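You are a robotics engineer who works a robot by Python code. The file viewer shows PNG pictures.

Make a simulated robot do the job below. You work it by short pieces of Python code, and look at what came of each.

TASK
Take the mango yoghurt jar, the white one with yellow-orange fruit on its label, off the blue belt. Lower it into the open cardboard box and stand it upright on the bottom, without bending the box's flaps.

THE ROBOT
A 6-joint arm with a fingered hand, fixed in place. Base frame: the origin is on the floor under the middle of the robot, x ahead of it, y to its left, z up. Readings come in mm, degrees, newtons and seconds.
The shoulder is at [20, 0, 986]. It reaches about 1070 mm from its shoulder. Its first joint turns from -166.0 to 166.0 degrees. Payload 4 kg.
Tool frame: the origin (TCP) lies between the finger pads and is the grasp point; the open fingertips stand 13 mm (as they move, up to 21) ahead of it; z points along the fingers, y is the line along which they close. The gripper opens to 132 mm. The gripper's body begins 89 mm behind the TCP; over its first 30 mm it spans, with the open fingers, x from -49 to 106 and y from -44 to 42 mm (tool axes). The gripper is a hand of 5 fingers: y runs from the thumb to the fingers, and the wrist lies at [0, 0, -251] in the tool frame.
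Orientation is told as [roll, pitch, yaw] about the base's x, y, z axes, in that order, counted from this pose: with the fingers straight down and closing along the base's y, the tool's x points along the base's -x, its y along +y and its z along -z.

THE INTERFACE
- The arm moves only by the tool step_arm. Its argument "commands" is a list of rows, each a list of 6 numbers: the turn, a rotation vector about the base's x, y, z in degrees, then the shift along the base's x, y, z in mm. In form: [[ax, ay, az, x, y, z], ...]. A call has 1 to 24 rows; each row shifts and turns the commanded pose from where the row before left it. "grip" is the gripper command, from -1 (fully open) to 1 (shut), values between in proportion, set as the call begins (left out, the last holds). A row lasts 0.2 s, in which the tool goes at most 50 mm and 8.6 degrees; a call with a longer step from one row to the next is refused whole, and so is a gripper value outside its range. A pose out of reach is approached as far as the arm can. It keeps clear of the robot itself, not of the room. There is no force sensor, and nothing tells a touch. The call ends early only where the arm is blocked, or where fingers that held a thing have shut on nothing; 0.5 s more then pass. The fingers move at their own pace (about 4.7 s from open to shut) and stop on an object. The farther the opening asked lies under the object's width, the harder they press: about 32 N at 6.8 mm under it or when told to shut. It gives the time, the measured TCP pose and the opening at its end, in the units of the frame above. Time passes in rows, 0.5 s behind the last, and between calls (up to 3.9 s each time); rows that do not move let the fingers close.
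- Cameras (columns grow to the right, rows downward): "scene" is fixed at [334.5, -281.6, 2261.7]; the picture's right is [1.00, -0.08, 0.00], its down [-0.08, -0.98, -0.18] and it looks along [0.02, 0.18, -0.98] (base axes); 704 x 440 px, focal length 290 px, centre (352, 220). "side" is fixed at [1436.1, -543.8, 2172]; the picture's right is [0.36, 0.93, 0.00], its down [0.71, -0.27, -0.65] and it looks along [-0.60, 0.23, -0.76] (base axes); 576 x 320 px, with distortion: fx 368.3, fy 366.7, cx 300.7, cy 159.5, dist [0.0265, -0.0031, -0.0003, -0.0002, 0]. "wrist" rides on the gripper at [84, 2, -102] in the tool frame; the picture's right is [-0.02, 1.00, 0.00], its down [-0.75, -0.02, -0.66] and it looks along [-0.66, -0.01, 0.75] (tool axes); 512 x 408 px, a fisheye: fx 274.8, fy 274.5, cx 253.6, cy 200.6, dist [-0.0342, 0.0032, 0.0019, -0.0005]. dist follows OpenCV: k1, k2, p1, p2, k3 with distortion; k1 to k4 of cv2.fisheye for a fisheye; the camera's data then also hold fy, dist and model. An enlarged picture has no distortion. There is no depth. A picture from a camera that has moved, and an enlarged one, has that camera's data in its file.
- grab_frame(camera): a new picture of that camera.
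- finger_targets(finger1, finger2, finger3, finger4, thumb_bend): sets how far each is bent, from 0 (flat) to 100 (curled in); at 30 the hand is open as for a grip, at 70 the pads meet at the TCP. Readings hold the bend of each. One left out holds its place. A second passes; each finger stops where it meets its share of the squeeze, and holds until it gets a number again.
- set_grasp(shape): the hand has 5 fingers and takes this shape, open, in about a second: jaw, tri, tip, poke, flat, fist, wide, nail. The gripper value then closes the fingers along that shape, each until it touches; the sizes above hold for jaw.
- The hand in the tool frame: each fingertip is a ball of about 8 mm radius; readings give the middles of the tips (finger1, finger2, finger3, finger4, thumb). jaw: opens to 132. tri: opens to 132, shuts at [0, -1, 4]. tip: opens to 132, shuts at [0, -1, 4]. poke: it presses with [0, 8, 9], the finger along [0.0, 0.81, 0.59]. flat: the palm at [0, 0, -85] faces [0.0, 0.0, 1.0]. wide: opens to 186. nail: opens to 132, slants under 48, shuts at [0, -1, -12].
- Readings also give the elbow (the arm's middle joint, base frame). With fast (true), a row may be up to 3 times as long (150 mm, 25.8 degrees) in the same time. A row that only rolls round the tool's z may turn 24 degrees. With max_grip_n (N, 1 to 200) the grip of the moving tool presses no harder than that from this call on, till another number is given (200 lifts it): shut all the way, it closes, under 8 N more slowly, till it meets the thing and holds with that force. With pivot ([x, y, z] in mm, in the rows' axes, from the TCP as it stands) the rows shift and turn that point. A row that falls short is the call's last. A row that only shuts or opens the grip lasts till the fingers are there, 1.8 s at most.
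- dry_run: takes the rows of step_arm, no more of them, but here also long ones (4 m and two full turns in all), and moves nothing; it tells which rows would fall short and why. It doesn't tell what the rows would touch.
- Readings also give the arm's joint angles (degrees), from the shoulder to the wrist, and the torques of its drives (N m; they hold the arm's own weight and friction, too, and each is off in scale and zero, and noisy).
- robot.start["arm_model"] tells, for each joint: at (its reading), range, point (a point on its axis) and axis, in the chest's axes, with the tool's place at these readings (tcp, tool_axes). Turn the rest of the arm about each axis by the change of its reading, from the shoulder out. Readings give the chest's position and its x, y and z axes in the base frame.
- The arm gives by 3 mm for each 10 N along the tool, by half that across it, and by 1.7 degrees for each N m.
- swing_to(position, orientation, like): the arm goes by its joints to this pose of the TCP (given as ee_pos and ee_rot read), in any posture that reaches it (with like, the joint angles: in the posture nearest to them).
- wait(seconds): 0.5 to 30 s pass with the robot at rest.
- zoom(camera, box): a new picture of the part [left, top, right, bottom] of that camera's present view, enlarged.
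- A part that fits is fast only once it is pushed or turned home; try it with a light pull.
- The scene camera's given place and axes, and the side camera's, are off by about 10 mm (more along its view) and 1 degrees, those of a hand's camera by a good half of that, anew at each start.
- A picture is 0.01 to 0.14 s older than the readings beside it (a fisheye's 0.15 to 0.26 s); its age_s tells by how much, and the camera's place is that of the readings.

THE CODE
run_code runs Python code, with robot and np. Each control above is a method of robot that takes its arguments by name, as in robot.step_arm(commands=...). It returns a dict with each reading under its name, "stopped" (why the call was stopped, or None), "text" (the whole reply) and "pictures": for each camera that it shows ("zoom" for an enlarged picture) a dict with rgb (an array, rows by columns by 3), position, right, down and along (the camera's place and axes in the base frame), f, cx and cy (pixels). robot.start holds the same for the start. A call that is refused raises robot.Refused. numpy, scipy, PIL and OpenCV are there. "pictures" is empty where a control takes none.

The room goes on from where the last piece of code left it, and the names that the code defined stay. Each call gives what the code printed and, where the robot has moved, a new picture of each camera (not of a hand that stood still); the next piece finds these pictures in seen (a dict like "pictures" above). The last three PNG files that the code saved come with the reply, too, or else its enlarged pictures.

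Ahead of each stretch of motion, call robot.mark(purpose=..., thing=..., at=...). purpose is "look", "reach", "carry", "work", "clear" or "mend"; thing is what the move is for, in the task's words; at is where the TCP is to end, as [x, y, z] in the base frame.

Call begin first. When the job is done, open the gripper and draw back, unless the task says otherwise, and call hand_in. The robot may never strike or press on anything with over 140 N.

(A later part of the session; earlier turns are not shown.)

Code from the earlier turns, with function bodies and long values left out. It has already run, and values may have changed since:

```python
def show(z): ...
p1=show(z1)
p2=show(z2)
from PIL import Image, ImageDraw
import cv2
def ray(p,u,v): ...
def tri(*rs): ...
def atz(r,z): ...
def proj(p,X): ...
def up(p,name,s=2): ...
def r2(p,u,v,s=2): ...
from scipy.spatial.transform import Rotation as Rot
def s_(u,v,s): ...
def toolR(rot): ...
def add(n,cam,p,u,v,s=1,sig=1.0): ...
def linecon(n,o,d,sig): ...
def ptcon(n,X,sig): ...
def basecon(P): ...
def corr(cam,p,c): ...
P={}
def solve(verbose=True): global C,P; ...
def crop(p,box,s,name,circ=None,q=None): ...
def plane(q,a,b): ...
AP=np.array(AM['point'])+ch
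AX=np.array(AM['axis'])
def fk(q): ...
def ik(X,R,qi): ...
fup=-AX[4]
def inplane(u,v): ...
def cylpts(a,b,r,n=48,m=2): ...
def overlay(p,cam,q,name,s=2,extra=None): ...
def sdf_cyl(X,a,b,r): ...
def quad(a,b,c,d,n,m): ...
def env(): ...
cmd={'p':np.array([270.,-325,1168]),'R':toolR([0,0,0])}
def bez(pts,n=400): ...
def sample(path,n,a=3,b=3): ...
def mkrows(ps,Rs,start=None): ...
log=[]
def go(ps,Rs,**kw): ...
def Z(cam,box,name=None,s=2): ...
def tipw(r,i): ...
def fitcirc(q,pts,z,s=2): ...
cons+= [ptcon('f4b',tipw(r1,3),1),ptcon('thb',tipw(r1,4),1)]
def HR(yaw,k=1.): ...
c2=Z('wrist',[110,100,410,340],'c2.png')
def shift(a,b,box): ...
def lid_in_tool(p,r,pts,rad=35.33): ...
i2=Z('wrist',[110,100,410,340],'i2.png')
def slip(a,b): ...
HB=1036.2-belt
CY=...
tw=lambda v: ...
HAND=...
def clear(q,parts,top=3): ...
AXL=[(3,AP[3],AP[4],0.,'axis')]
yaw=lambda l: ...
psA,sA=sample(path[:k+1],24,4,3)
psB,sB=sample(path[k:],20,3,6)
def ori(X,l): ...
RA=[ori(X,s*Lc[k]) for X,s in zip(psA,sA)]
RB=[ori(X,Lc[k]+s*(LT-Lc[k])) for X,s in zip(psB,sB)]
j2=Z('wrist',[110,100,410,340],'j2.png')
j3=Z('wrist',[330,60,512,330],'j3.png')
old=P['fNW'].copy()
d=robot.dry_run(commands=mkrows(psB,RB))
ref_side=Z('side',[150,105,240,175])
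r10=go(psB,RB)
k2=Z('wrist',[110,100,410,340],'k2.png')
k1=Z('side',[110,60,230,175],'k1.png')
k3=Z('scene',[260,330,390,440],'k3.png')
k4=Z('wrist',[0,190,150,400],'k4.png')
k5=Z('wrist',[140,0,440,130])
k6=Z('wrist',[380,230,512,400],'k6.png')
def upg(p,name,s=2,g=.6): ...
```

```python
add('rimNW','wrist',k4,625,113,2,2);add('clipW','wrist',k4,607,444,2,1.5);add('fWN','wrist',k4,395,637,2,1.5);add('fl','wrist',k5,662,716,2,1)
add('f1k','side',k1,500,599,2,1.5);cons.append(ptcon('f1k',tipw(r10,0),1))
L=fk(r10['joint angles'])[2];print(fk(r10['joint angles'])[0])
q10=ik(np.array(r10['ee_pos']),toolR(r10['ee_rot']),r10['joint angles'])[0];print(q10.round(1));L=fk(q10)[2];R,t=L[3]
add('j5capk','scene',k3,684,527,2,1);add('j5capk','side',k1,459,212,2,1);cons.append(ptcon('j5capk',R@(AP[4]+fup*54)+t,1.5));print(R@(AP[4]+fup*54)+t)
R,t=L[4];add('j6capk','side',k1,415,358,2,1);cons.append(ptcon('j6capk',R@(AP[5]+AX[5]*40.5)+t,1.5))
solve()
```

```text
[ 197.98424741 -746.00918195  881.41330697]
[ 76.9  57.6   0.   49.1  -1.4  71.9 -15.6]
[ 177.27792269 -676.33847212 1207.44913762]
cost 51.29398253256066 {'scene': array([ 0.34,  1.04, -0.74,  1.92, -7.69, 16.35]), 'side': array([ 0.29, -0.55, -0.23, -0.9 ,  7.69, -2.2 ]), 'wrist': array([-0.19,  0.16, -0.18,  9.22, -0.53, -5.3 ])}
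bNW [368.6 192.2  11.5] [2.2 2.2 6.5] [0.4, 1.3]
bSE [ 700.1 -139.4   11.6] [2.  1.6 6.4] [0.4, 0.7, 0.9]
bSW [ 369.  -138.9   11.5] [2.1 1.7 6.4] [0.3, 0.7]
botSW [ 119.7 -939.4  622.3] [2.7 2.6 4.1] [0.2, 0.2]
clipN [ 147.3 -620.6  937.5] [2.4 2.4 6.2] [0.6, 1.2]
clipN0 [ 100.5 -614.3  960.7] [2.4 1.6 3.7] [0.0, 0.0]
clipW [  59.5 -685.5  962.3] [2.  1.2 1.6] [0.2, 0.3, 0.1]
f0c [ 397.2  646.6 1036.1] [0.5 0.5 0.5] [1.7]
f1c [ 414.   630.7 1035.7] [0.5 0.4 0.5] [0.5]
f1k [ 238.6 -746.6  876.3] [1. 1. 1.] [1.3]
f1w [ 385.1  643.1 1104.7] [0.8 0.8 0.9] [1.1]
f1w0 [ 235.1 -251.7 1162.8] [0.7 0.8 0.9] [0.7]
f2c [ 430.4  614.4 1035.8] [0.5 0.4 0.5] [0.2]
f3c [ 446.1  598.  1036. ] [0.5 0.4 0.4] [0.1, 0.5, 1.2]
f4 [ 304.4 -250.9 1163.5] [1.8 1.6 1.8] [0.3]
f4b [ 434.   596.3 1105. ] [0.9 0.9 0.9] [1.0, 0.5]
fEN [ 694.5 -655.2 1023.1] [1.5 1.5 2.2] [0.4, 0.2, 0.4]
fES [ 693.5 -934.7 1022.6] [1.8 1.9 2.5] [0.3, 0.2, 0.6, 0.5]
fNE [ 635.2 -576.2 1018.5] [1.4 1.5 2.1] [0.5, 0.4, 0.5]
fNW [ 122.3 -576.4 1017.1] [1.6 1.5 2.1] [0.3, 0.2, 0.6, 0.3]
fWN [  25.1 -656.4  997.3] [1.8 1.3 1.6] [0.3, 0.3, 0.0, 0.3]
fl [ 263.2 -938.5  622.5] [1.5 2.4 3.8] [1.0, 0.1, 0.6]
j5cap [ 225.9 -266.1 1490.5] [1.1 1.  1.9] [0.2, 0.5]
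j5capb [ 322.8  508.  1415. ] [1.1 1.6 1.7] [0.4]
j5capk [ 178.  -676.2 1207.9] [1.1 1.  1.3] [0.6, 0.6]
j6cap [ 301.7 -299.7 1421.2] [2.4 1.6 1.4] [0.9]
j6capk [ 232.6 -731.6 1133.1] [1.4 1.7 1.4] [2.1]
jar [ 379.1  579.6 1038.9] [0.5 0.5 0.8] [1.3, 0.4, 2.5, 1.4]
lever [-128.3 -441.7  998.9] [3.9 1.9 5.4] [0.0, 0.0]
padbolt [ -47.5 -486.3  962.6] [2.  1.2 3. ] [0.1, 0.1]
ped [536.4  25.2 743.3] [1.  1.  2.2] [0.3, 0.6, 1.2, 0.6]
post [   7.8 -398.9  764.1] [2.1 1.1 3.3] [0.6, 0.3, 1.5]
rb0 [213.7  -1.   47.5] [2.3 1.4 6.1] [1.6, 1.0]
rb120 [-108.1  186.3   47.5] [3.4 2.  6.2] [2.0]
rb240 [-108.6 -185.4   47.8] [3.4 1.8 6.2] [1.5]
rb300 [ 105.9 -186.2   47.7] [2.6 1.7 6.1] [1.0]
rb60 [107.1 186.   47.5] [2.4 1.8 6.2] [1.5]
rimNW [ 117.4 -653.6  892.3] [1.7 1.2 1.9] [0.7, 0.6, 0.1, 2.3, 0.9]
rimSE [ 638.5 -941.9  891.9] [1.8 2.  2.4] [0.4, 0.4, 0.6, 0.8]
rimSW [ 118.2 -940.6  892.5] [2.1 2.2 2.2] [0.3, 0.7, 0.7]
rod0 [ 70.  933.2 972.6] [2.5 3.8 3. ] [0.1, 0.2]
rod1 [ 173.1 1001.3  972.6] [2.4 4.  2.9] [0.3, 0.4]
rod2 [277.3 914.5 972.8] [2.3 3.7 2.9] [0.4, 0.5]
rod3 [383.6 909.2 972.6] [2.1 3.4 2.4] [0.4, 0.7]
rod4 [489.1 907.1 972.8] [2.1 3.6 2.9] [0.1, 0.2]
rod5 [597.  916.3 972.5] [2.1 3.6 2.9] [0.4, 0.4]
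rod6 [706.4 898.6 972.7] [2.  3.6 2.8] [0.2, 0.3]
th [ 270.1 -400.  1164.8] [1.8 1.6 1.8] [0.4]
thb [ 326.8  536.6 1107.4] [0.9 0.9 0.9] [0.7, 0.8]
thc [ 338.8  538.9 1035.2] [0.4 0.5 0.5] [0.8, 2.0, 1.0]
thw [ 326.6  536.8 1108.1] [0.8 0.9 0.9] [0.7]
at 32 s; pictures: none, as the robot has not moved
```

```python
E=env();q=q10
for X in[(197,-745,880),(194,-742,840),(192,-740,800),(191,-739,760),(191,-738,732),(191,-738,720),(191,-738,710),(191,-738,697)]:
    q,e=ik(np.array(X,float),HR(-150),q);print(X,clear(q,CY,3),clear(q,AXL,1),clear(q,HAND,3))
robot.mark(purpose='carry',thing='mango yoghurt jar',at=[191,-738,697])
ps,s=sample(bez([cmd['p'],[193,-742,800],[191,-738.5,732]]),12,2,5)
r11=go(ps,[HR(-150)]*12)
l1=Z('side',[150,105,240,175],'l1.png');l3=Z('scene',[290,325,450,400]);l5=Z('wrist',[140,0,440,130]);upg(l5,'l5.png');l2=Z('wrist',[110,100,410,340]);slip(i2,l2)
up(ref_side,'ref_side.png')
```

```text
(197, -745, 880) [(111.6, 'sleeve5', 'flapN'), (111.7, 'j5', 'flapN'), (116.6, 'collar5', 'flapN')] [(149.6, 'axis', 'flapN')] [(34.0, 'thumb', 'flapN'), (35.9, 'jar', 'wallW'), (36.3, 'thumb', 'wallN')]
(194, -742, 840) [(83.7, 'j5', 'flapN'), (85.0, 'sleeve5', 'flapN'), (90.2, 'collar5', 'flapN')] [(123.0, 'axis', 'flapN')] [(16.1, 'thumb', 'flapN'), (16.6, 'thumb', 'wallN'), (27.9, 'thumb', 'flapW')]
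(192, -740, 800) [(56.7, 'j5', 'flapN'), (57.0, 'sleeve5', 'flapN'), (62.2, 'collar5', 'flapN')] [(95.0, 'axis', 'flapN')] [(13.0, 'palm', 'flapW'), (13.1, 'palm', 'wallW'), (14.3, 'thumb', 'wallN')]
(191, -739, 760) [(29.0, 'sleeve5', 'flapN'), (33.8, 'collar5', 'flapN'), (34.9, 'j5', 'flapN')] [(66.8, 'axis', 'flapN')] [(9.4, 'block', 'flapW'), (9.4, 'block', 'wallW'), (11.4, 'palm', 'flapW')]
(191, -738, 732) [(14.2, 'collar5', 'flapN'), (14.4, 'sleeve5', 'flapN'), (18.9, 'tube', 'flapN')] [(47.2, 'axis', 'flapN')] [(9.4, 'block', 'wallW'), (11.4, 'palm', 'wallW'), (12.2, 'thumb', 'wallN')]
(191, -738, 720) [(6.1, 'collar5', 'flapN'), (9.7, 'sleeve5', 'flapN'), (10.4, 'tube', 'flapN')] [(38.9, 'axis', 'flapN')] [(9.4, 'block', 'wallW'), (11.4, 'palm', 'wallW'), (12.3, 'thumb', 'wallN')]
(191, -738, 710) [(3.0, 'collar5', 'flapN'), (3.4, 'tube', 'flapN'), (6.1, 'sleeve5', 'flapN')] [(31.9, 'axis', 'flapN')] [(9.4, 'block', 'wallW'), (11.4, 'palm', 'wallW'), (12.2, 'thumb', 'wallN')]
(191, -738, 697) [(-5.5, 'tube', 'flapN'), (-2.0, 'collar5', 'flapN'), (0.8, 'sleeve5', 'flapN')] [(23.0, 'axis', 'flapN')] [(9.4, 'block', 'wallW'), (11.4, 'palm', 'wallW'), (12.2, 'thumb', 'wallN')]
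None
time: 34.3
ee_pos: [189.9, -739.2, 731.7]
ee_rot: [1.5, -0.1, -150.0]
gripper_width: 57.1
shape: jaw
bend: [61.0, 51.0, 51.0, 61.0, 49.0]
fingertips: [[34.9, 21.6, 4.5], [11.9, 38.9, 5.0], [-12.3, 39.9, 4.8], [-35.1, 23.1, 5.2], [0.6, -45.1, 2.4]]
joint angles: [77.2, 64.9, 0.0, 58.0, -0.6, 55.7, -16.8]
joint torques: [0.38, -36.96, -0.35, -7.92, -0.08, -0.19, 0.0]
elbow: [113.2, -418.2, 1142.7]
joints allow a turn about the tool's z of: [190.0, -150.0]
chest position: [-1.5, -0.4, 985.9]
chest axes: [[1.0, 0.0, 0.0], [0.0, 1.0, 0.0], [0.0, 0.0, 1.0]]
label (0.18, -0.38, 0.69) (-0.52, 0.18, 0.51) lid (2.46, 0.34, 0.23)
at 34 s; pictures: scene, wrist, side, l1.png, l5.png, ref_side.png
```

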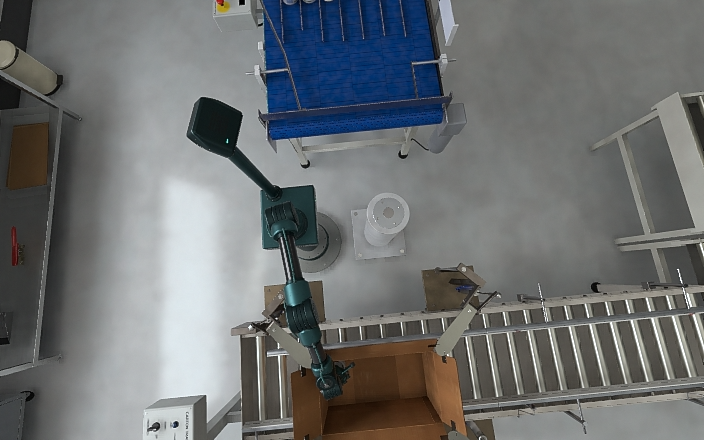

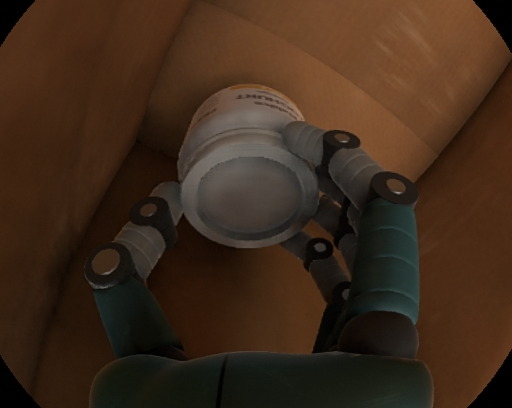

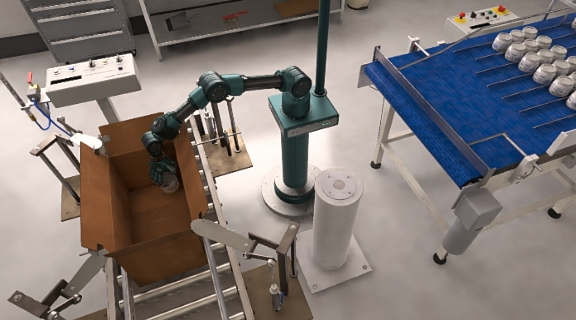

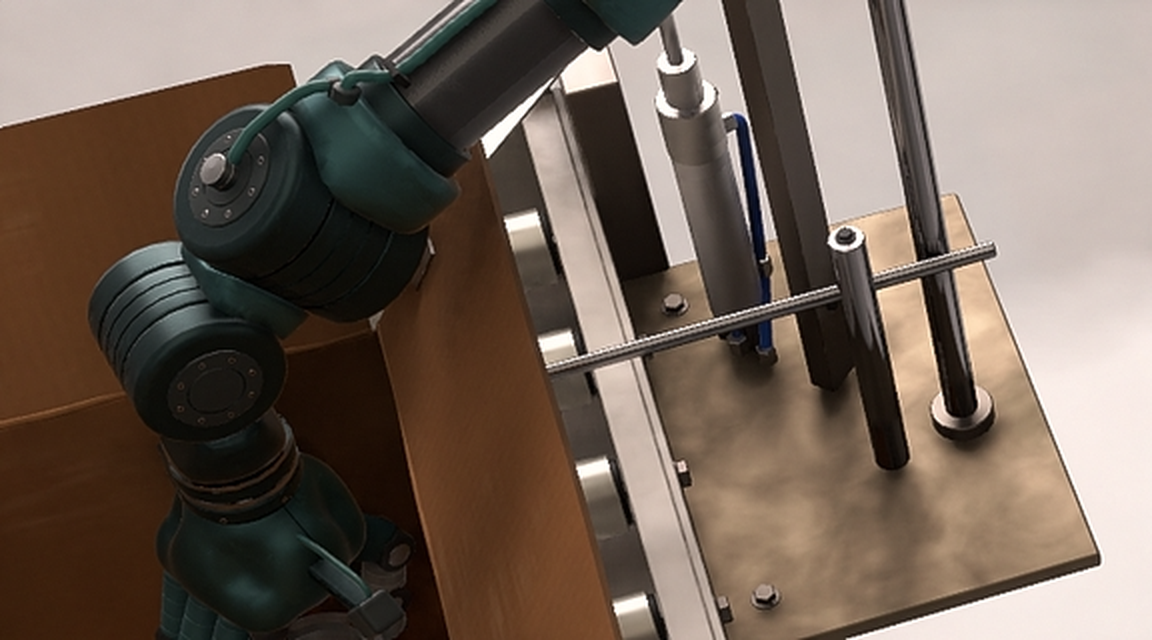

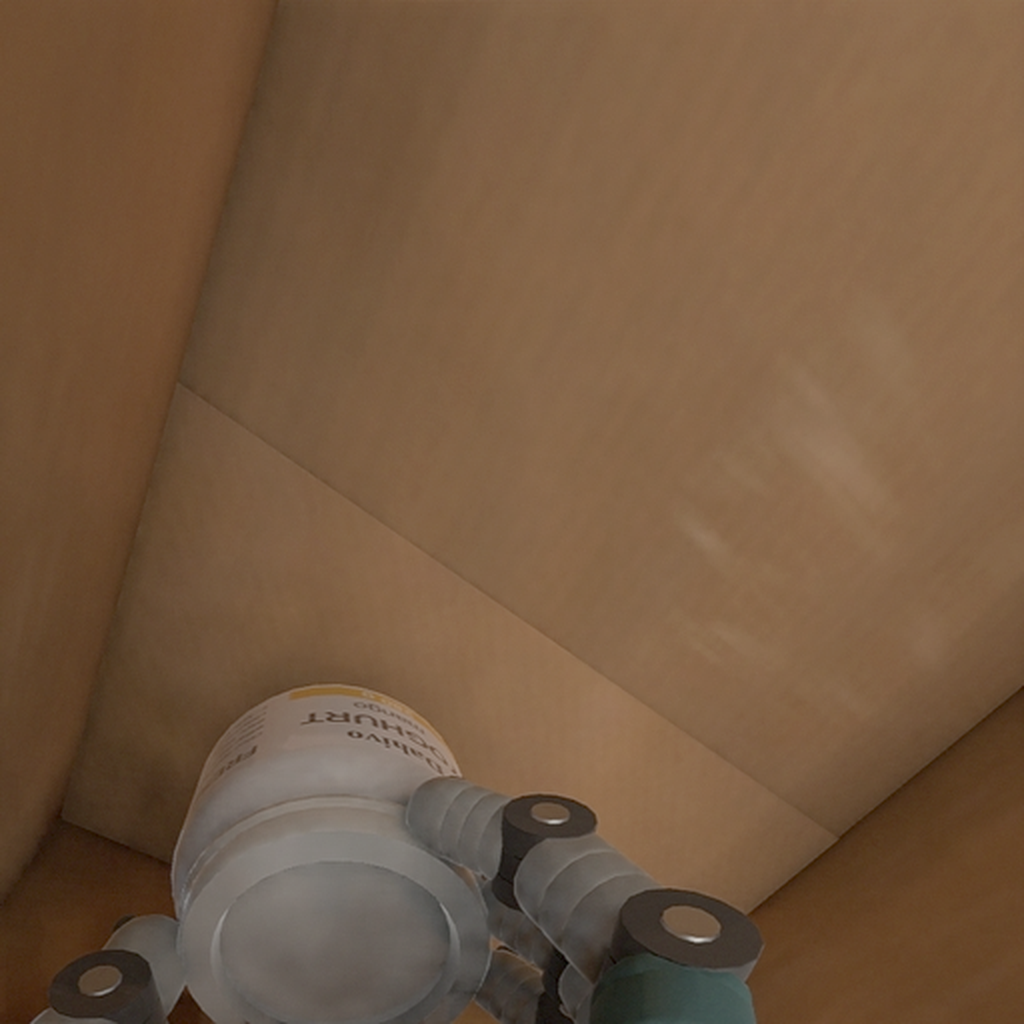

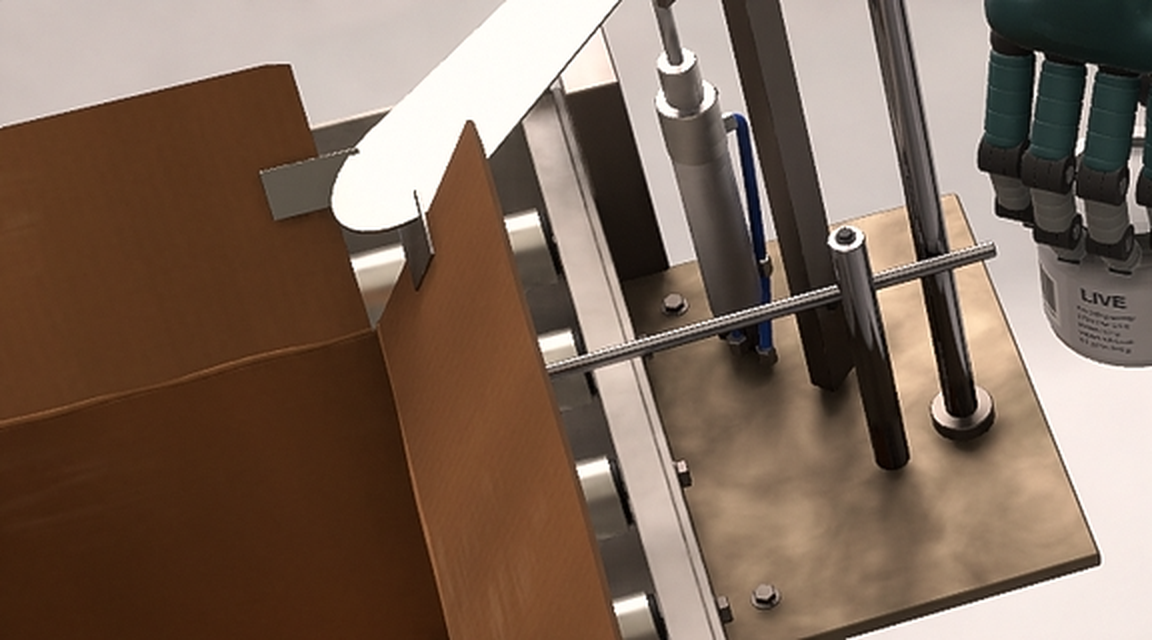

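```python
for n,a,b in[('fl',(662,716),(838,839)),('flN',(220,412),(179,381)),('botNW',(130,699),(61,816)),('scuff',(535,502),(706,540))]:
    print(n,tri(r2(corr('wrist',k5,C),*a),r2(corr('wrist',l5,C),*b)))
add('fl','wrist',l5,838,839,2,1)
for n,a,b in[('flN',(220,412),(179,381)),('botNW',(130,699),(61,816))]:add(n,'wrist',k5,*a,2,1);add(n,'wrist',l5,*b,2,1)
cons.append(lambda P:np.array([P['flN'][2]-P['fl'][2],P['botNW'][2]-P['fl'][2]])/1.5)
q11=ik(np.array(r11['ee_pos']),toolR(r11['ee_rot']),r11['joint angles'])[0];R,t=fk(q11)[2][3]
add('j5capl','side',l1,213,167,2,1);cons.append(ptcon('j5capl',R@(AP[4]+fup*54)+t,1.5))
solve(False);print({k:P[k].round(1) for k in('fNW','fNE','botNW','flN','rimNW','fl')})
def edge(p,rows,c0):
    im=p['rgb'].astype(float);ch_=(im[...,0]-im[...,2])/(im.sum(2)+30);out=[]
    g=im[...,2]
    for v in rows:
        c=int(round(c0(v)));seg=g[v,c-8:c+25];d=np.diff(cv2.GaussianBlur(seg[None],(5,1),.9)[0]);i=int(np.argmax(d[1:-1]))+1
        out.append(c-8+i+.5*(d[i-1]-d[i+1])/(d[i-1]-2*d[i]+d[i+1]))
    return np.array(out)
rows_=list(range(110,124))+list(range(232,244))+list(range(302,314));c0=lambda v:252+(v-108)*(306-252)/(300-108)
e_ref=edge(ref_side,rows_,c0)
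qs=corr('side',ref_side,C);hx=np.array([1.,0,0]);tip=P['fNW']+[150,0,0];hg=P['rimNW']+[150,0,0]
t2=hg+Rot.from_rotvec(-hx*np.radians(1)).apply(tip-hg);du=(proj(qs,t2)-proj(qs,tip))[0];pxdeg=du[0]-du[1]*54/192;print('px per deg',pxdeg,t2-tip)
def flap():
    p=Z('side',[150,105,240,175]);return round(float(np.median(edge(p,rows_,c0)-e_ref)/pxdeg),2),p
print(flap()[0])
E=env()
for z in(732,720,712,706,700,695):
    q,e=ik(np.array([190.5,-738.5,z]),HR(-150),q11);print(z,clear(q,CY,4),clear(q,AXL,1),clear(q,HAND,3))
```

```text
fl (array([ 263.5, -940.8,  619.5]), [0.4, 0.4])
flN (array([ 263.5, -656.9,  640. ]), [0.1, 0.1])
botNW (array([ 118.3, -653.4,  614.9]), [0.3, 0.3])
scuff (array([ 306. , -800.5,  625.9]), [0.5, 0.5])
{'fNW': array([ 122.3, -576.7, 1016.8]), 'fNE': array([ 635.4, -576.4, 1018.1]), 'botNW': array([ 121.5, -654.2,  620.2]), 'flN': array([ 262.6, -653.9,  620.5]), 'rimNW': array([ 117.4, -653.8,  892. ]), 'fl': array([ 263.1, -939.6,  620.5])}
px per deg 2.5411130364209553 [ 0.          2.16650682 -1.36464599]
-0.0
732 [(14.4, 'collar5', 'flapN'), (14.6, 'sleeve5', 'flapN'), (19.1, 'tube', 'flapN'), (23.3, 'j5', 'flapN')] [(47.4, 'axis', 'flapN')] [(8.9, 'block', 'wallW'), (10.9, 'palm', 'wallW'), (12.4, 'thumb', 'wallN')]
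720 [(6.3, 'collar5', 'flapN'), (9.9, 'sleeve5', 'flapN'), (10.5, 'tube', 'flapN'), (18.3, 'j5', 'flapN')] [(39.0, 'axis', 'flapN')] [(8.9, 'block', 'wallW'), (10.9, 'palm', 'wallW'), (12.6, 'thumb', 'wallN')]
712 [(3.7, 'collar5', 'flapN'), (5.0, 'tube', 'flapN'), (6.8, 'sleeve5', 'flapN'), (15.1, 'j5', 'flapN')] [(33.5, 'axis', 'flapN')] [(8.9, 'block', 'wallW'), (10.9, 'palm', 'wallW'), (12.5, 'thumb', 'wallN')]
706 [(0.7, 'collar5', 'flapN'), (0.8, 'tube', 'flapN'), (4.0, 'sleeve5', 'flapN'), (12.5, 'j5', 'flapN')] [(29.3, 'axis', 'flapN')] [(8.9, 'block', 'wallW'), (10.9, 'palm', 'wallW'), (12.6, 'thumb', 'wallN')]
700 [(-3.3, 'tube', 'flapN'), (0.2, 'collar5', 'flapN'), (2.9, 'sleeve5', 'flapN'), (10.0, 'j5', 'flapN')] [(25.2, 'axis', 'flapN')] [(8.9, 'block', 'wallW'), (10.9, 'palm', 'wallW'), (12.5, 'thumb', 'wallN')]
695 [(-6.7, 'tube', 'flapN'), (-2.2, 'collar5', 'flapN'), (-0.1, 'sleeve5', 'flapN'), (8.1, 'j5', 'flapN')] [(21.8, 'axis', 'flapN')] [(8.9, 'block', 'wallW'), (10.9, 'palm', 'wallW'), (12.4, 'thumb', 'wallN')]
at 34 s; pictures: 088_zoom.png
```

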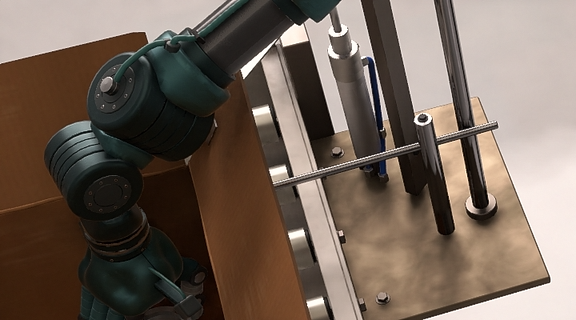

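```python
def goq(ps,**kw):
    r=robot.step_arm(commands=mkrows(ps,[cmd['R']]*len(ps)),**kw);cmd['p']=np.array(ps[-1],float);log.append(r);return r
r=goq([np.array([191,-738.5,728.]),np.array([191,-738.5,724.])]);tq=[r11['joint torques'][1]]
while True:
    a,pp=flap();print(cmd['p'][2],r['ee_pos'],r['joint torques'],'flap',a,r['stopped'])
    if abs(a)>.2 or r['joint torques'][1]-np.mean(tq)>1.6 or r['stopped'] or cmd['p'][2]<=700:break
    tq.append(r['joint torques'][1])
    r=goq([cmd['p']-[0,0,2]])
up(pp,'m1.png')
```

```text
724.0 [190.5, -739.1, 724.1] [0.46, -36.34, -0.19, -8.13, -0.09, -0.13, 0.04] flap 0.35 None
at 35 s; pictures: scene, wrist, side, m1.png
```

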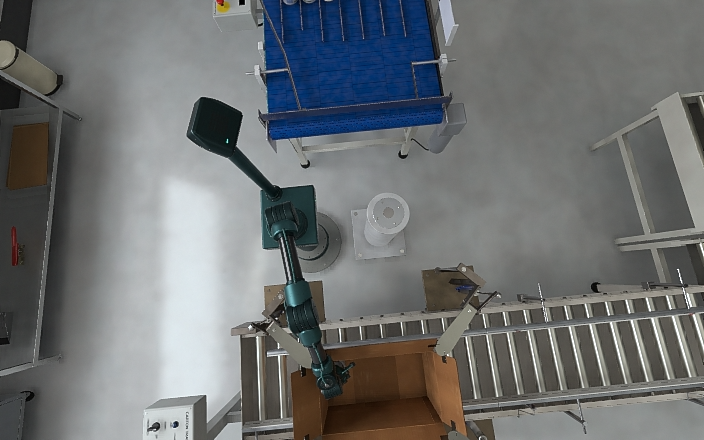

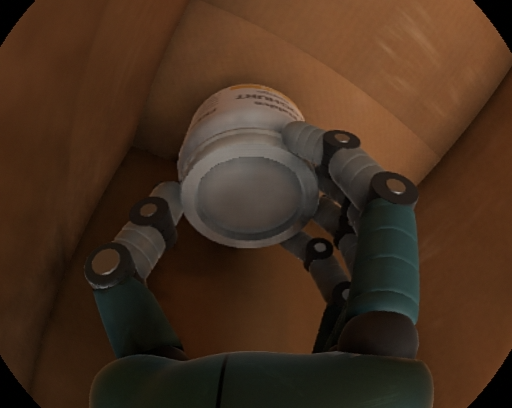

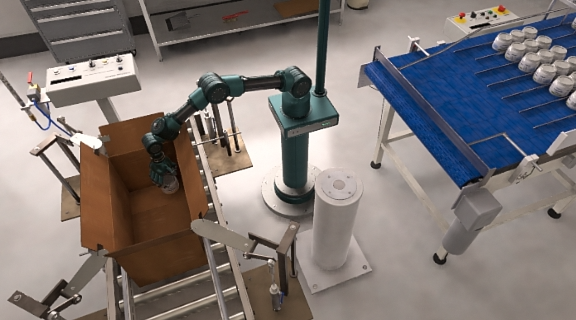

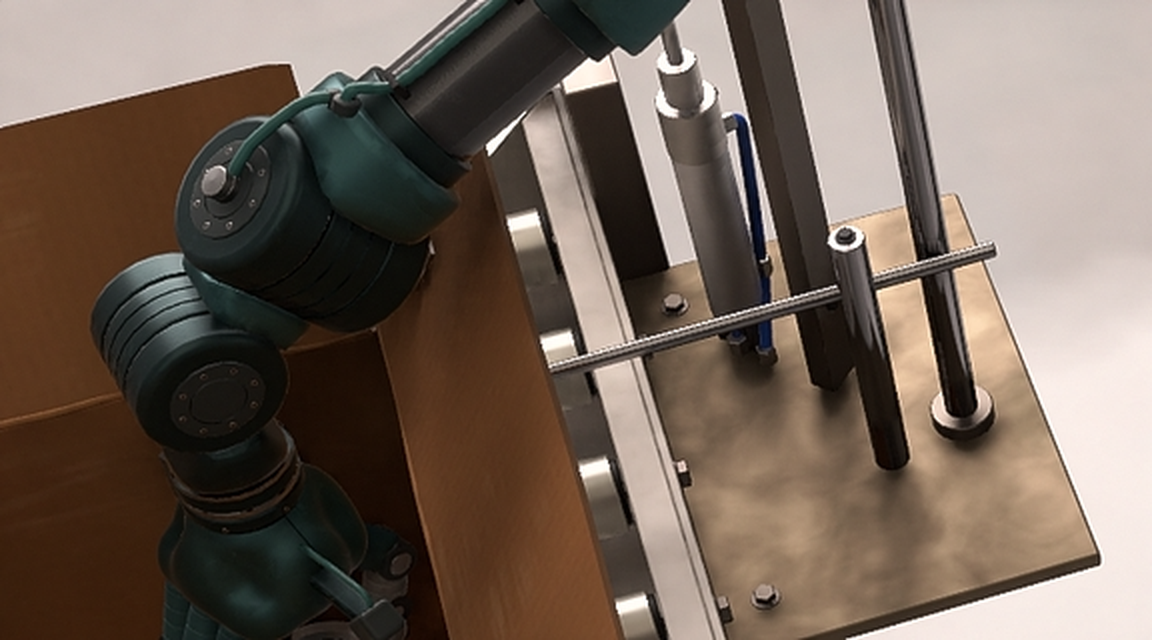

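```python
a,pp=flap();print('flap',a)
m3=Z('scene',[290,325,450,400])
def diffim(a,b,name):
    A=a['rgb'].astype(float);B=b['rgb'].astype(float);B*=np.median(A.mean(2))/np.median(B.mean(2))
    im=Image.fromarray(np.clip(128+3*(B-A).mean(2),0,255).astype(np.uint8));im.resize((im.width*2,im.height*2)).save(name)
diffim(l3,m3,'df.png')
hg=P['rimNW'].copy();hax=(P['fNE']-P['fNW']);hax/=np.linalg.norm(hax)
FP=quad(hg+(P['fNW']-hg)*.7,hg+(P['fNW']-hg)*.7+hax*120,P['fNW']+hax*120,P['fNW'],61,5)
def axd(q,ang):
    R,t=fk(q)[2][3];X=hg+Rot.from_rotvec(-hax*np.radians(ang)).apply(FP-hg)
    return sdf_cyl(X,R@AP[3]+t,R@AP[4]+t,0.).min()
from scipy.optimize import brentq
qn=ik(np.array([190.5,-738.8,724]),HR(-150),q11)[0];RC=axd(qn,a);print('RC',RC)
def defl(q): return 0 if axd(q,0)>RC else brentq(lambda a:axd(q,a)-RC,0,30)
for z in(715,705,700,695.5):print(z,round(defl(ik(np.array([190.5,-738.8,z]),HR(-150),qn)[0]),2))
for x in(180,190):
  for y in(-700,-715,-730,-745):
    q=ik(np.array([x,y,695.5]),HR(-150),qn)[0];print(x,y,round(defl(q),2),[c for c in clear(q,CY,12) if c[1] in('j5','j6')][:3])
for te,ts in[(0,0),(3,0),(0,3),(3,3),(5,0),(5,3),(7,0),(7,3),(10,0)]:
    Rt=Rot.from_rotvec(np.radians([-ts,-te,0])).as_matrix();th=np.radians(np.hypot(te,ts))
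    X=np.array([189+110*np.radians(te),-736-52*np.radians(ts),620.5+38*np.sin(th)+HB*np.cos(th)])
    q=ik(X,Rt@HR(-150),qn)[0];print(te,ts,X.round(1),round(defl(q),2),[c for c in clear(q,CY,12) if c[1] in('j5','j6')][:2],clear(q,HAND,3))
```

```text
flap 0.35
RC 42.53954153202123
715 3.18
705 6.19
700 7.65
695.5 8.95
180 -700 8.34 [(-9.3, 'j5', 'flapN'), (2.4, 'j5', 'paddle'), (20.7, 'j6', 'flapN')]
180 -715 7.75 [(-2.8, 'j5', 'flapN'), (-0.8, 'j5', 'paddle'), (27.4, 'j6', 'flapW')]
180 -730 7.89 [(4.3, 'j5', 'paddle'), (4.5, 'j5', 'flapN'), (27.3, 'j6', 'flapW')]
180 -745 8.97 [(2.3, 'j5', 'paddle'), (12.1, 'j5', 'flapN'), (27.3, 'j6', 'flapW')]
190 -700 8.66 [(-9.9, 'j5', 'flapN'), (3.6, 'j5', 'paddle'), (20.3, 'j6', 'flapN')]
190 -715 8.13 [(-3.2, 'j5', 'flapN'), (6.9, 'j5', 'paddle'), (33.2, 'j6', 'flapN')]
190 -730 8.36 [(4.0, 'j5', 'flapN'), (6.5, 'j5', 'paddle'), (34.7, 'j6', 'flapW')]
190 -745 9.55 [(10.1, 'j5', 'paddle'), (11.4, 'j5', 'flapN'), (34.7, 'j6', 'flapW')]
0 0 [ 189.  -736.   695.3] 8.7 [(6.8, 'j5', 'flapN'), (7.2, 'j5', 'paddle')] [(7.4, 'block', 'wallW'), (9.4, 'palm', 'wallW'), (9.8, 'thumb', 'wallN')]
3 0 [ 194.8 -736.   697.2] 7.8 [(-1.1, 'j5', 'paddle'), (9.0, 'j5', 'flapN')] [(6.2, 'block', 'wallW'), (8.1, 'palm', 'wallW'), (10.2, 'thumb', 'wallN')]
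0 3 [ 189.  -738.7  697.2] 7.93 [(1.5, 'j5', 'flapN'), (6.6, 'j5', 'paddle')] [(7.5, 'block', 'wallW'), (9.4, 'palm', 'wallW'), (10.0, 'thumb', 'wallN')]
3 3 [ 194.8 -738.7  697.9] 7.36 [(3.1, 'j5', 'flapN'), (3.8, 'j5', 'paddle')] [(6.2, 'block', 'wallW'), (8.2, 'palm', 'wallW'), (10.5, 'thumb', 'wallN')]
5 0 [ 198.6 -736.   698.3] 7.44 [(-2.7, 'j5', 'paddle'), (10.2, 'j5', 'flapN')] [(5.6, 'block', 'wallW'), (7.3, 'palm', 'wallW'), (10.5, 'thumb', 'wallN')]
5 3 [ 198.6 -738.7  698.8] 7.06 [(-2.9, 'j5', 'paddle'), (4.2, 'j5', 'flapN')] [(5.4, 'block', 'wallW'), (7.3, 'palm', 'wallW'), (10.8, 'thumb', 'wallN')]
7 0 [ 202.4 -736.   699.4] 7.27 [(-3.3, 'j5', 'paddle'), (11.1, 'j5', 'flapN')] [(5.3, 'block', 'wallW'), (6.7, 'palm', 'wallW'), (9.9, 'thumb', 'wallN')]
7 3 [ 202.4 -738.7  699.7] 6.9 [(-7.0, 'j5', 'paddle'), (5.0, 'j5', 'flapN')] [(4.9, 'block', 'wallW'), (6.8, 'palm', 'wallW'), (10.3, 'thumb', 'wallN')]
10 0 [ 208.2 -736.   700.8] 6.98 [(-5.8, 'j5', 'paddle'), (12.1, 'j5', 'flapN')] [(4.2, 'block', 'wallW'), (6.1, 'palm', 'wallW'), (9.9, 'thumb', 'wallN')]
at 35 s; pictures: df.png
```

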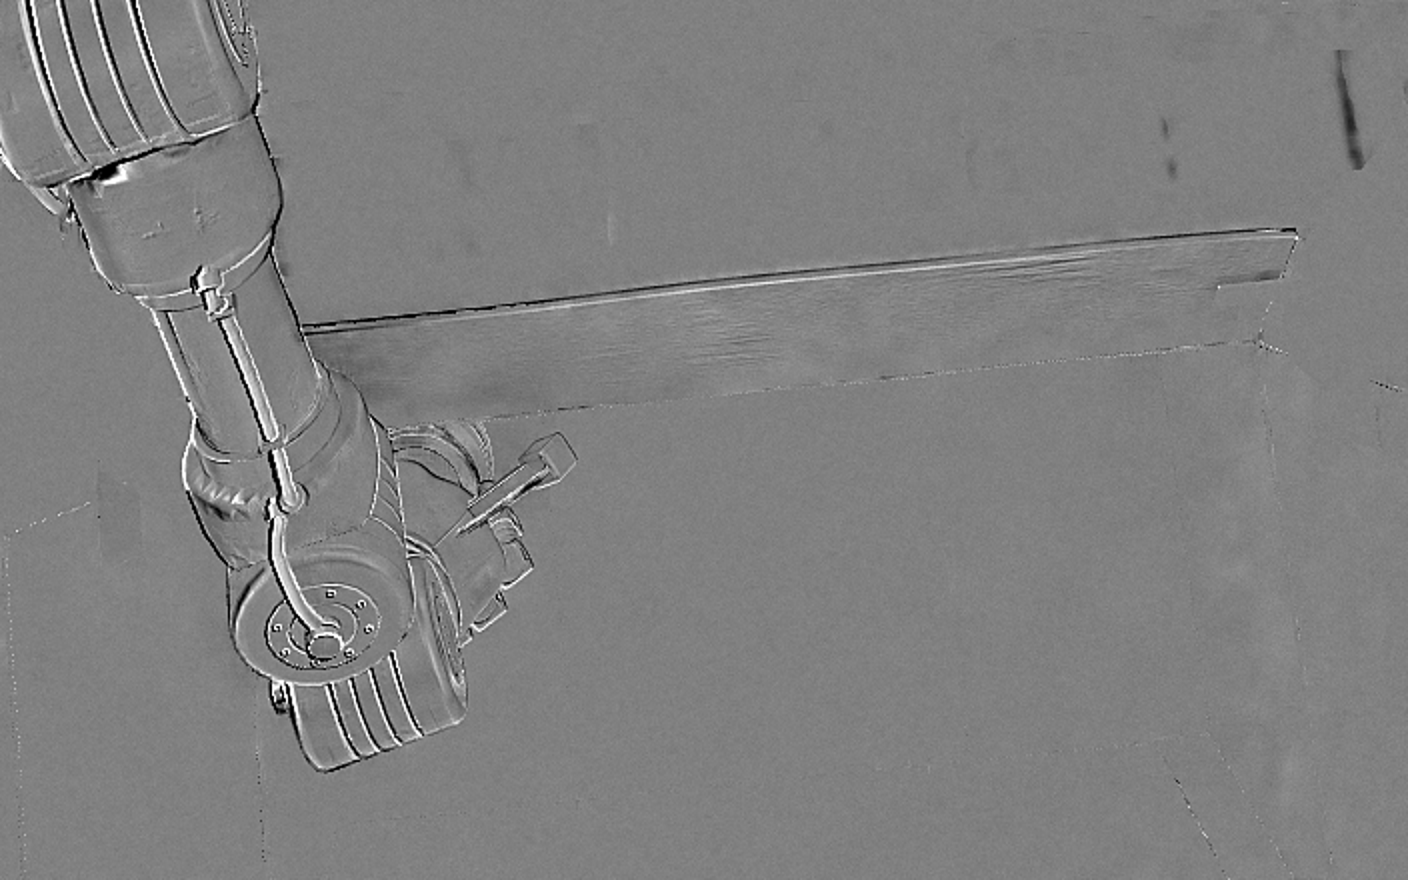

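```python
E['paddle']=np.vstack([E['paddle'][:18],quad(P['clipN0'],P['clipN0']+[50,0,0],P['clipN0']+[50,-15,-24],P['clipN0']+[0,-15,-24],20,4)])
qq=ik(np.array([190,-735,696.]),HR(-150),qn)[0];print(clear(qq,AXL,3),[c for c in clear(qq,CY,14) if c[2]=='paddle'],clear(qq,HAND,4))
assert [c for c in clear(qq,AXL,3) if c[2]=='paddle'][0][0]>43.5
last=r['joint torques'][1];hist=[]
for seq in([[190.5,-737,720],[190,-735.5,716],[190,-735,712]],[[190,-735,709],[190,-735,706]],[[190,-735,703]],[[190,-735,700.5]]):
    r=goq([np.array(v,float) for v in seq]);a,pp=flap();w=Z('wrist',[140,0,440,130]);hist.append((r,a,w))
    print(cmd['p'][2],r['ee_pos'],r['joint torques'],'flap',a,'pred',round(defl(ik(cmd['p'],cmd['R'],qn)[0]),2),r['stopped'])
    if a>7.6 or r['joint torques'][1]>-36.9+4.5 or r['stopped']:break
up(pp,'n1.png');upg(w,'n5.png')
```

```text
[(23.0, 'axis', 'flapN'), (56.8, 'axis', 'paddle'), (105.2, 'axis', 'wallN')] [(7.8, 'j5', 'paddle'), (18.9, 'sleeve5', 'paddle'), (42.1, 'collar5', 'paddle'), (57.1, 'tube', 'paddle')] [(8.6, 'block', 'wallW'), (8.8, 'thumb', 'wallN'), (10.5, 'palm', 'wallW'), (15.0, 'cam', 'wallN')]
712.0 [188.9, -733.5, 713.5] [0.11, -36.29, -0.14, -8.03, 0.0, -0.1, 0.0] flap 3.34 pred 3.82 None
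706.0 [189.2, -734.6, 706.6] [0.56, -36.97, -0.16, -8.47, -0.08, -0.16, -0.03] flap 5.2 pred 5.61 None
703.0 [188.7, -735.2, 703.4] [0.52, -36.94, -0.23, -8.21, -0.06, -0.14, 0.0] flap 5.92 pred 6.48 None
700.5 [190.0, -735.4, 700.7] [-0.05, -37.19, -0.38, -8.2, -0.06, -0.16, 0.04] flap 8.58 pred 7.2 None
at 38 s; pictures: scene, wrist, side, n1.png, n5.png
```

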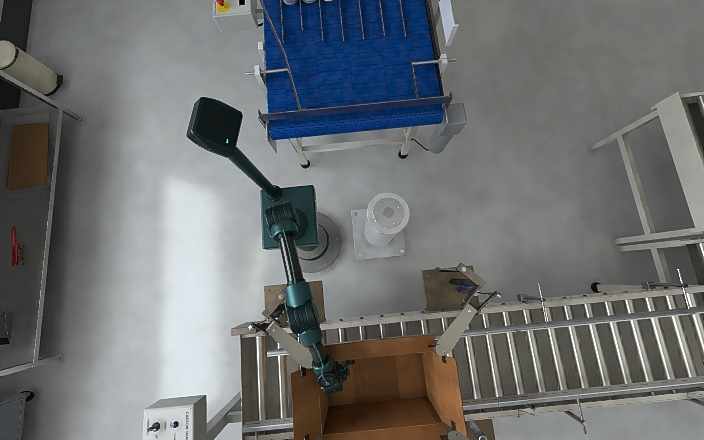

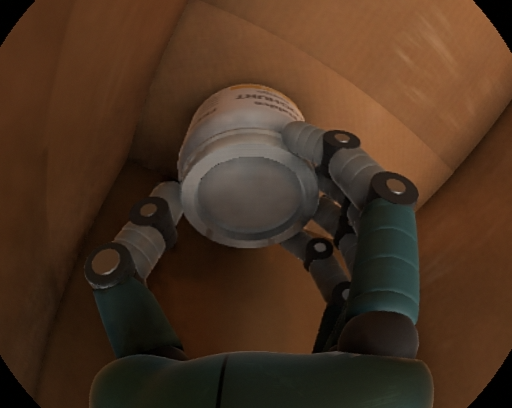

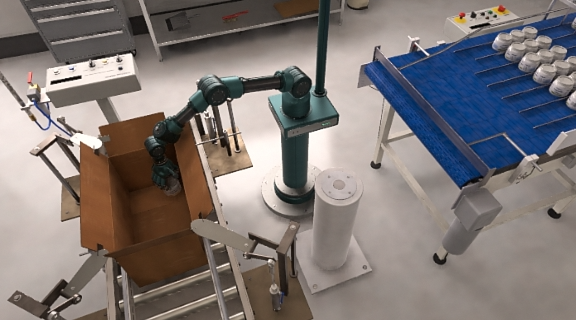

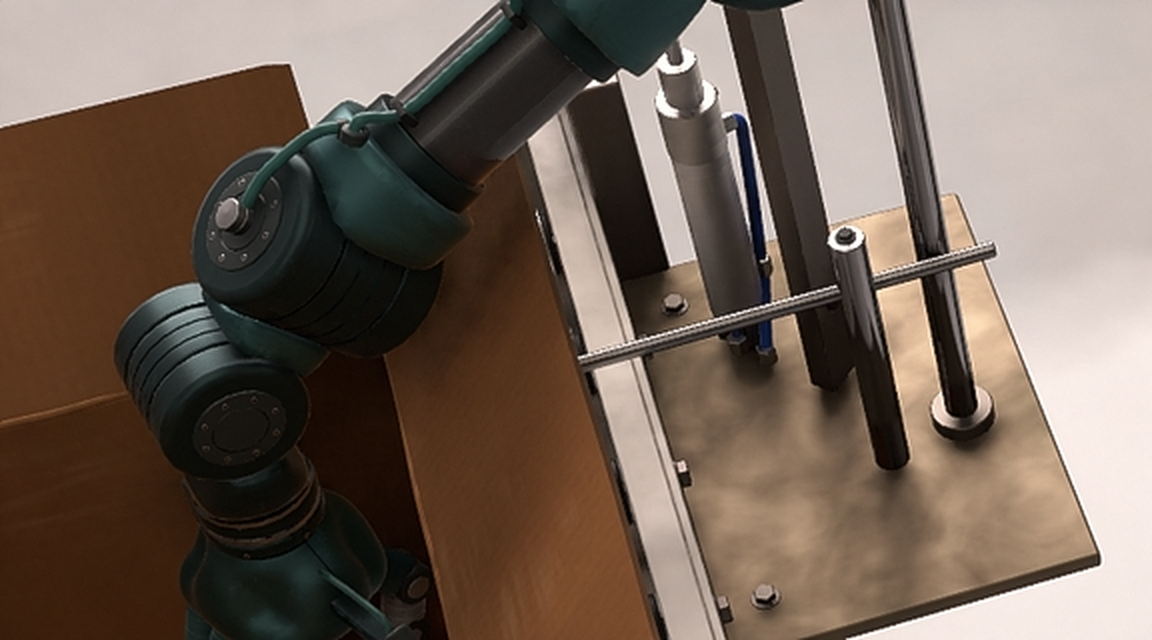

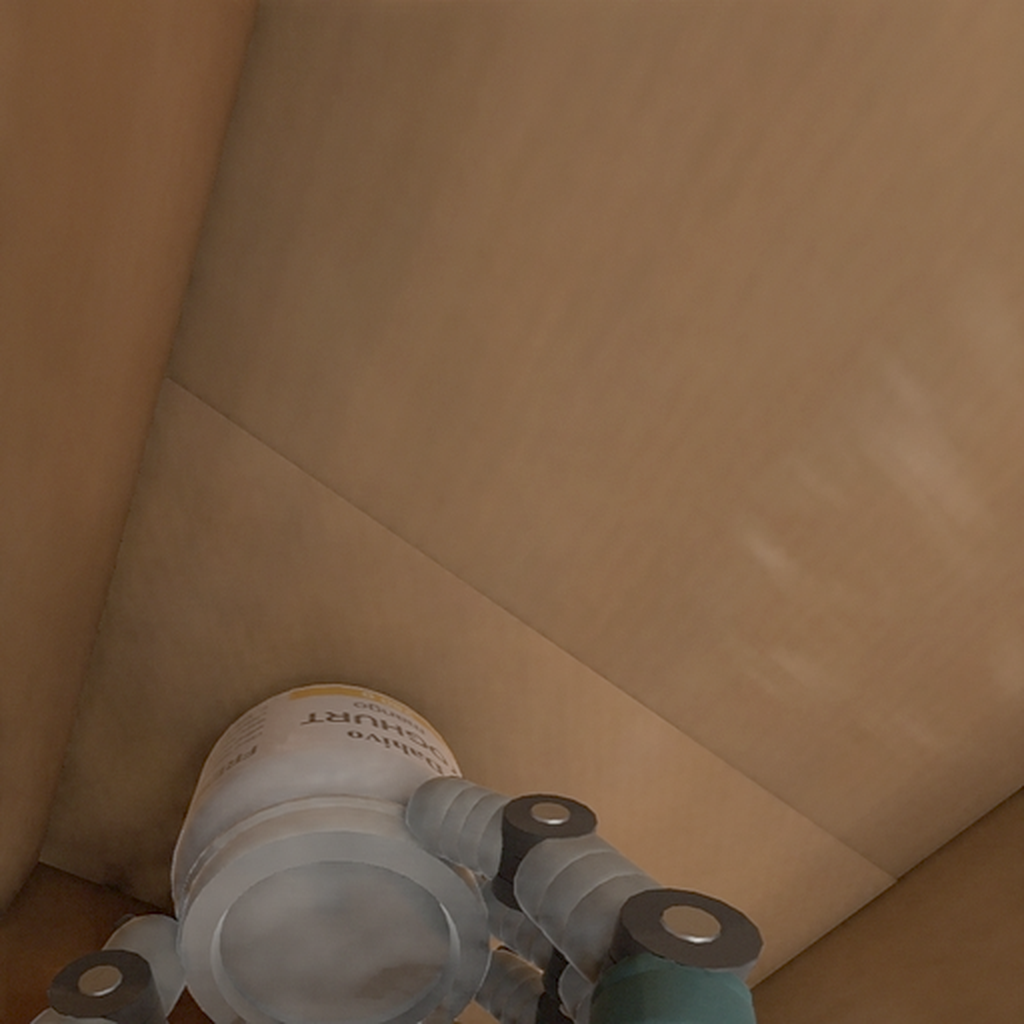

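```python
def edge(p,rows,c0):
    im=cv2.GaussianBlur(p['rgb'].astype(float),(3,3),.6);g=im[...,0]-im[...,2];out=[]
    for v in rows:
        c=int(round(c0(v)));seg=g[v,c-12:c+32];lv=seg[:8].mean();th=.5*(lv+12)
        i=int(np.argmax(seg<th));out.append(c-12+i-1+(seg[i-1]-th)/(seg[i-1]-seg[i]))
    return np.array(out)
rows_=list(range(150,318));e_ref=edge(ref_side,rows_,c0)
a,pp=flap();print('flap',a,np.percentile(edge(pp,rows_,c0)-e_ref,[10,50,90])/pxdeg)
n5=hist[-1][2];qw=corr('wrist',n5,C)
uvs={'fl':(896,881),'flN':(167,377),'botNW':(39,860)}
# floor height from the growth of the seam's length between the views
for za,(pa_,A) in (('880',(k5,{'fl':(662,716),'flN':(220,412),'botNW':(130,699)})),('732',(l5,{'fl':(838,839),'flN':(179,381),'botNW':(61,816)}))):
    qa=corr('wrist',pa_,C)
    for u,v in(('fl','flN'),('fl','botNW')):
        f=lambda z:np.linalg.norm(atz(r2(qa,*A[u]),z)-atz(r2(qa,*A[v]),z))-np.linalg.norm(atz(r2(qw,*uvs[u]),z)-atz(r2(qw,*uvs[v]),z))
        print(za,u,v,round(brentq(f,560,680),1))
for n,uv in uvs.items():add(n,'wrist',n5,*uv,2,1)
solve(False);print({k:P[k].round(1) for k in('botNW','flN','fl','botSW','jar')})
q1=corr('scene',p1,C);q2=corr('side',p2,C)
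pl=[plane(q1,s_(711,0,2),s_(796,780,2)),plane(q2,s_(358,477,2),s_(1150,255,2)),plane(corr('wrist',c2,C),s_(880,0,2),s_(635,215,2))]
print('belt',np.linalg.lstsq(np.array([n[[0,2]] for n,c in pl]),np.array([c-n[1]*600 for n,c in pl]),rcond=None)[:2])
n7=Z('side',[140,160,205,205]);upg(n7,'n7.png')
```

```text
flap 6.86 [6.69957252 6.86464612 7.0452986 ]
880 fl flN 620.7
880 fl botNW 619.6
732 fl flN 618.9
732 fl botNW 622.4
{'botNW': array([ 121.3, -653.9,  620.5]), 'flN': array([ 262.1, -653.9,  620.6]), 'fl': array([ 262.8, -939.4,  620.6]), 'botSW': array([ 119.3, -940.3,  620.5]), 'jar': array([ 379.1,  579.6, 1038.9])}
belt (array([406.8623313 , 960.77442149]), array([8.38937409e-05]))
at 38 s; pictures: n7.png
```

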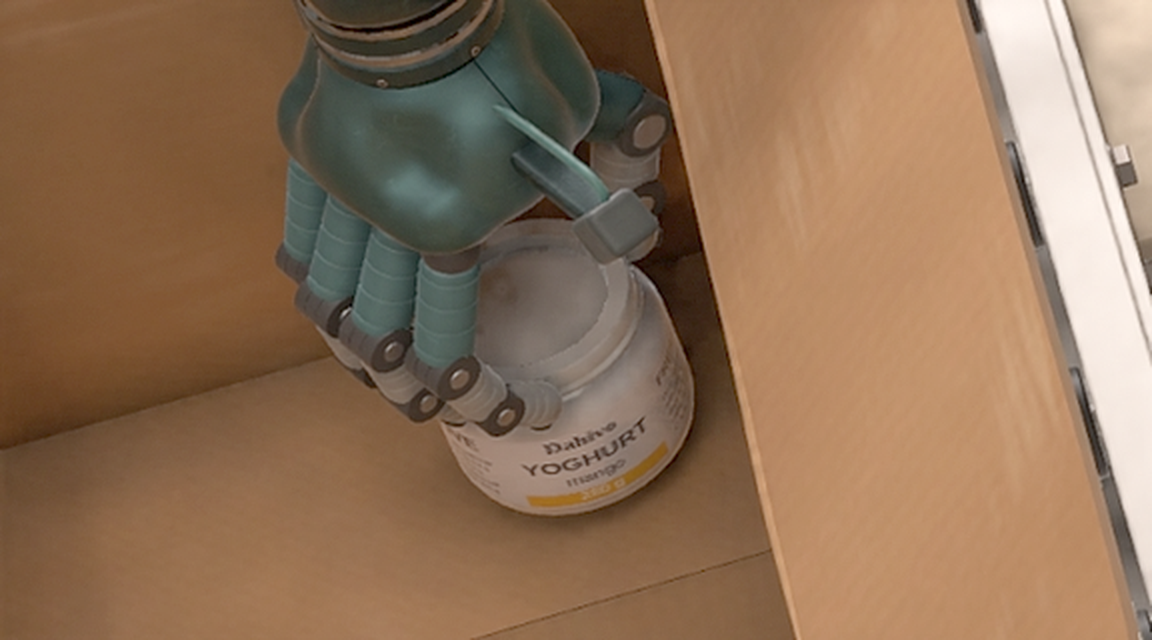

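```python
r=goq([np.array([190,-735,698.5]),np.array([190,-735,696.8])]);a,pp=flap();print(r['ee_pos'],r['joint torques'],'flap',a,r['stopped'])
o2=Z('wrist',[110,100,410,340]);slip(l2,o2);o7=Z('side',[140,160,205,205])
assert r['stopped'] is None and r['joint torques'][1]<-32
robot.mark(purpose='clear',thing='mango yoghurt jar',at=[300,-515,1160])
r12=go([cmd['p'].copy()]*8,[cmd['R']]*8,grip=-0.31)
p2_=Z('wrist',[110,100,410,340]);slip(o2,p2_);upg(p2_,'p2.png');p7_=Z('side',[140,160,205,205]);upg(p7_,'p7.png')
print('jar shift in side zoom',shift(o7,p7_,(258,208,335,255)),p7_['f'],'flap',flap()[0])
```

```text
[189.4, -735.3, 696.7] [0.37, -36.63, -0.04, -8.15, -0.09, -0.15, -0.03] flap 7.75 None
label (-0.01, 0.01, 0.97) (0.06, 0.02, 0.98) lid (0.03, 0.07, 0.87)
None
time: 41.4
ee_pos: [190.5, -734.3, 696.7]
ee_rot: [1.5, -0.1, -150.0]
gripper_width: 88.0
shape: jaw
bend: [44.0, 44.0, 44.0, 44.0, 43.0]
fingertips: [[34.9, 51.2, 4.9], [12.9, 51.9, 6.6], [-11.7, 51.6, 5.6], [-34.7, 51.4, 5.7], [-0.2, -54.1, 3.2]]
joint angles: [77.1, 67.2, 0.0, 58.6, -0.5, 52.6, -16.8]
joint torques: [0.45, -36.3, -0.21, -8.01, -0.11, -0.05, 0.0]
elbow: [116.8, -422.0, 1122.9]
joints allow a turn about the tool's z of: [190.0, -150.0]
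chest position: [-1.5, -0.4, 985.9]
chest axes: [[1.0, 0.0, 0.0], [0.0, 1.0, 0.0], [0.0, 0.0, 1.0]]
label (1.78, -2.08, 0.93) (2.12, -0.88, 0.98) lid (4.01, -2.72, 0.85)
jar shift in side zoom (0.54, 3.95, 0.77) 2610.0 flap 8.11
at 41 s; pictures: scene, wrist, side, p2.png, p7.png
```

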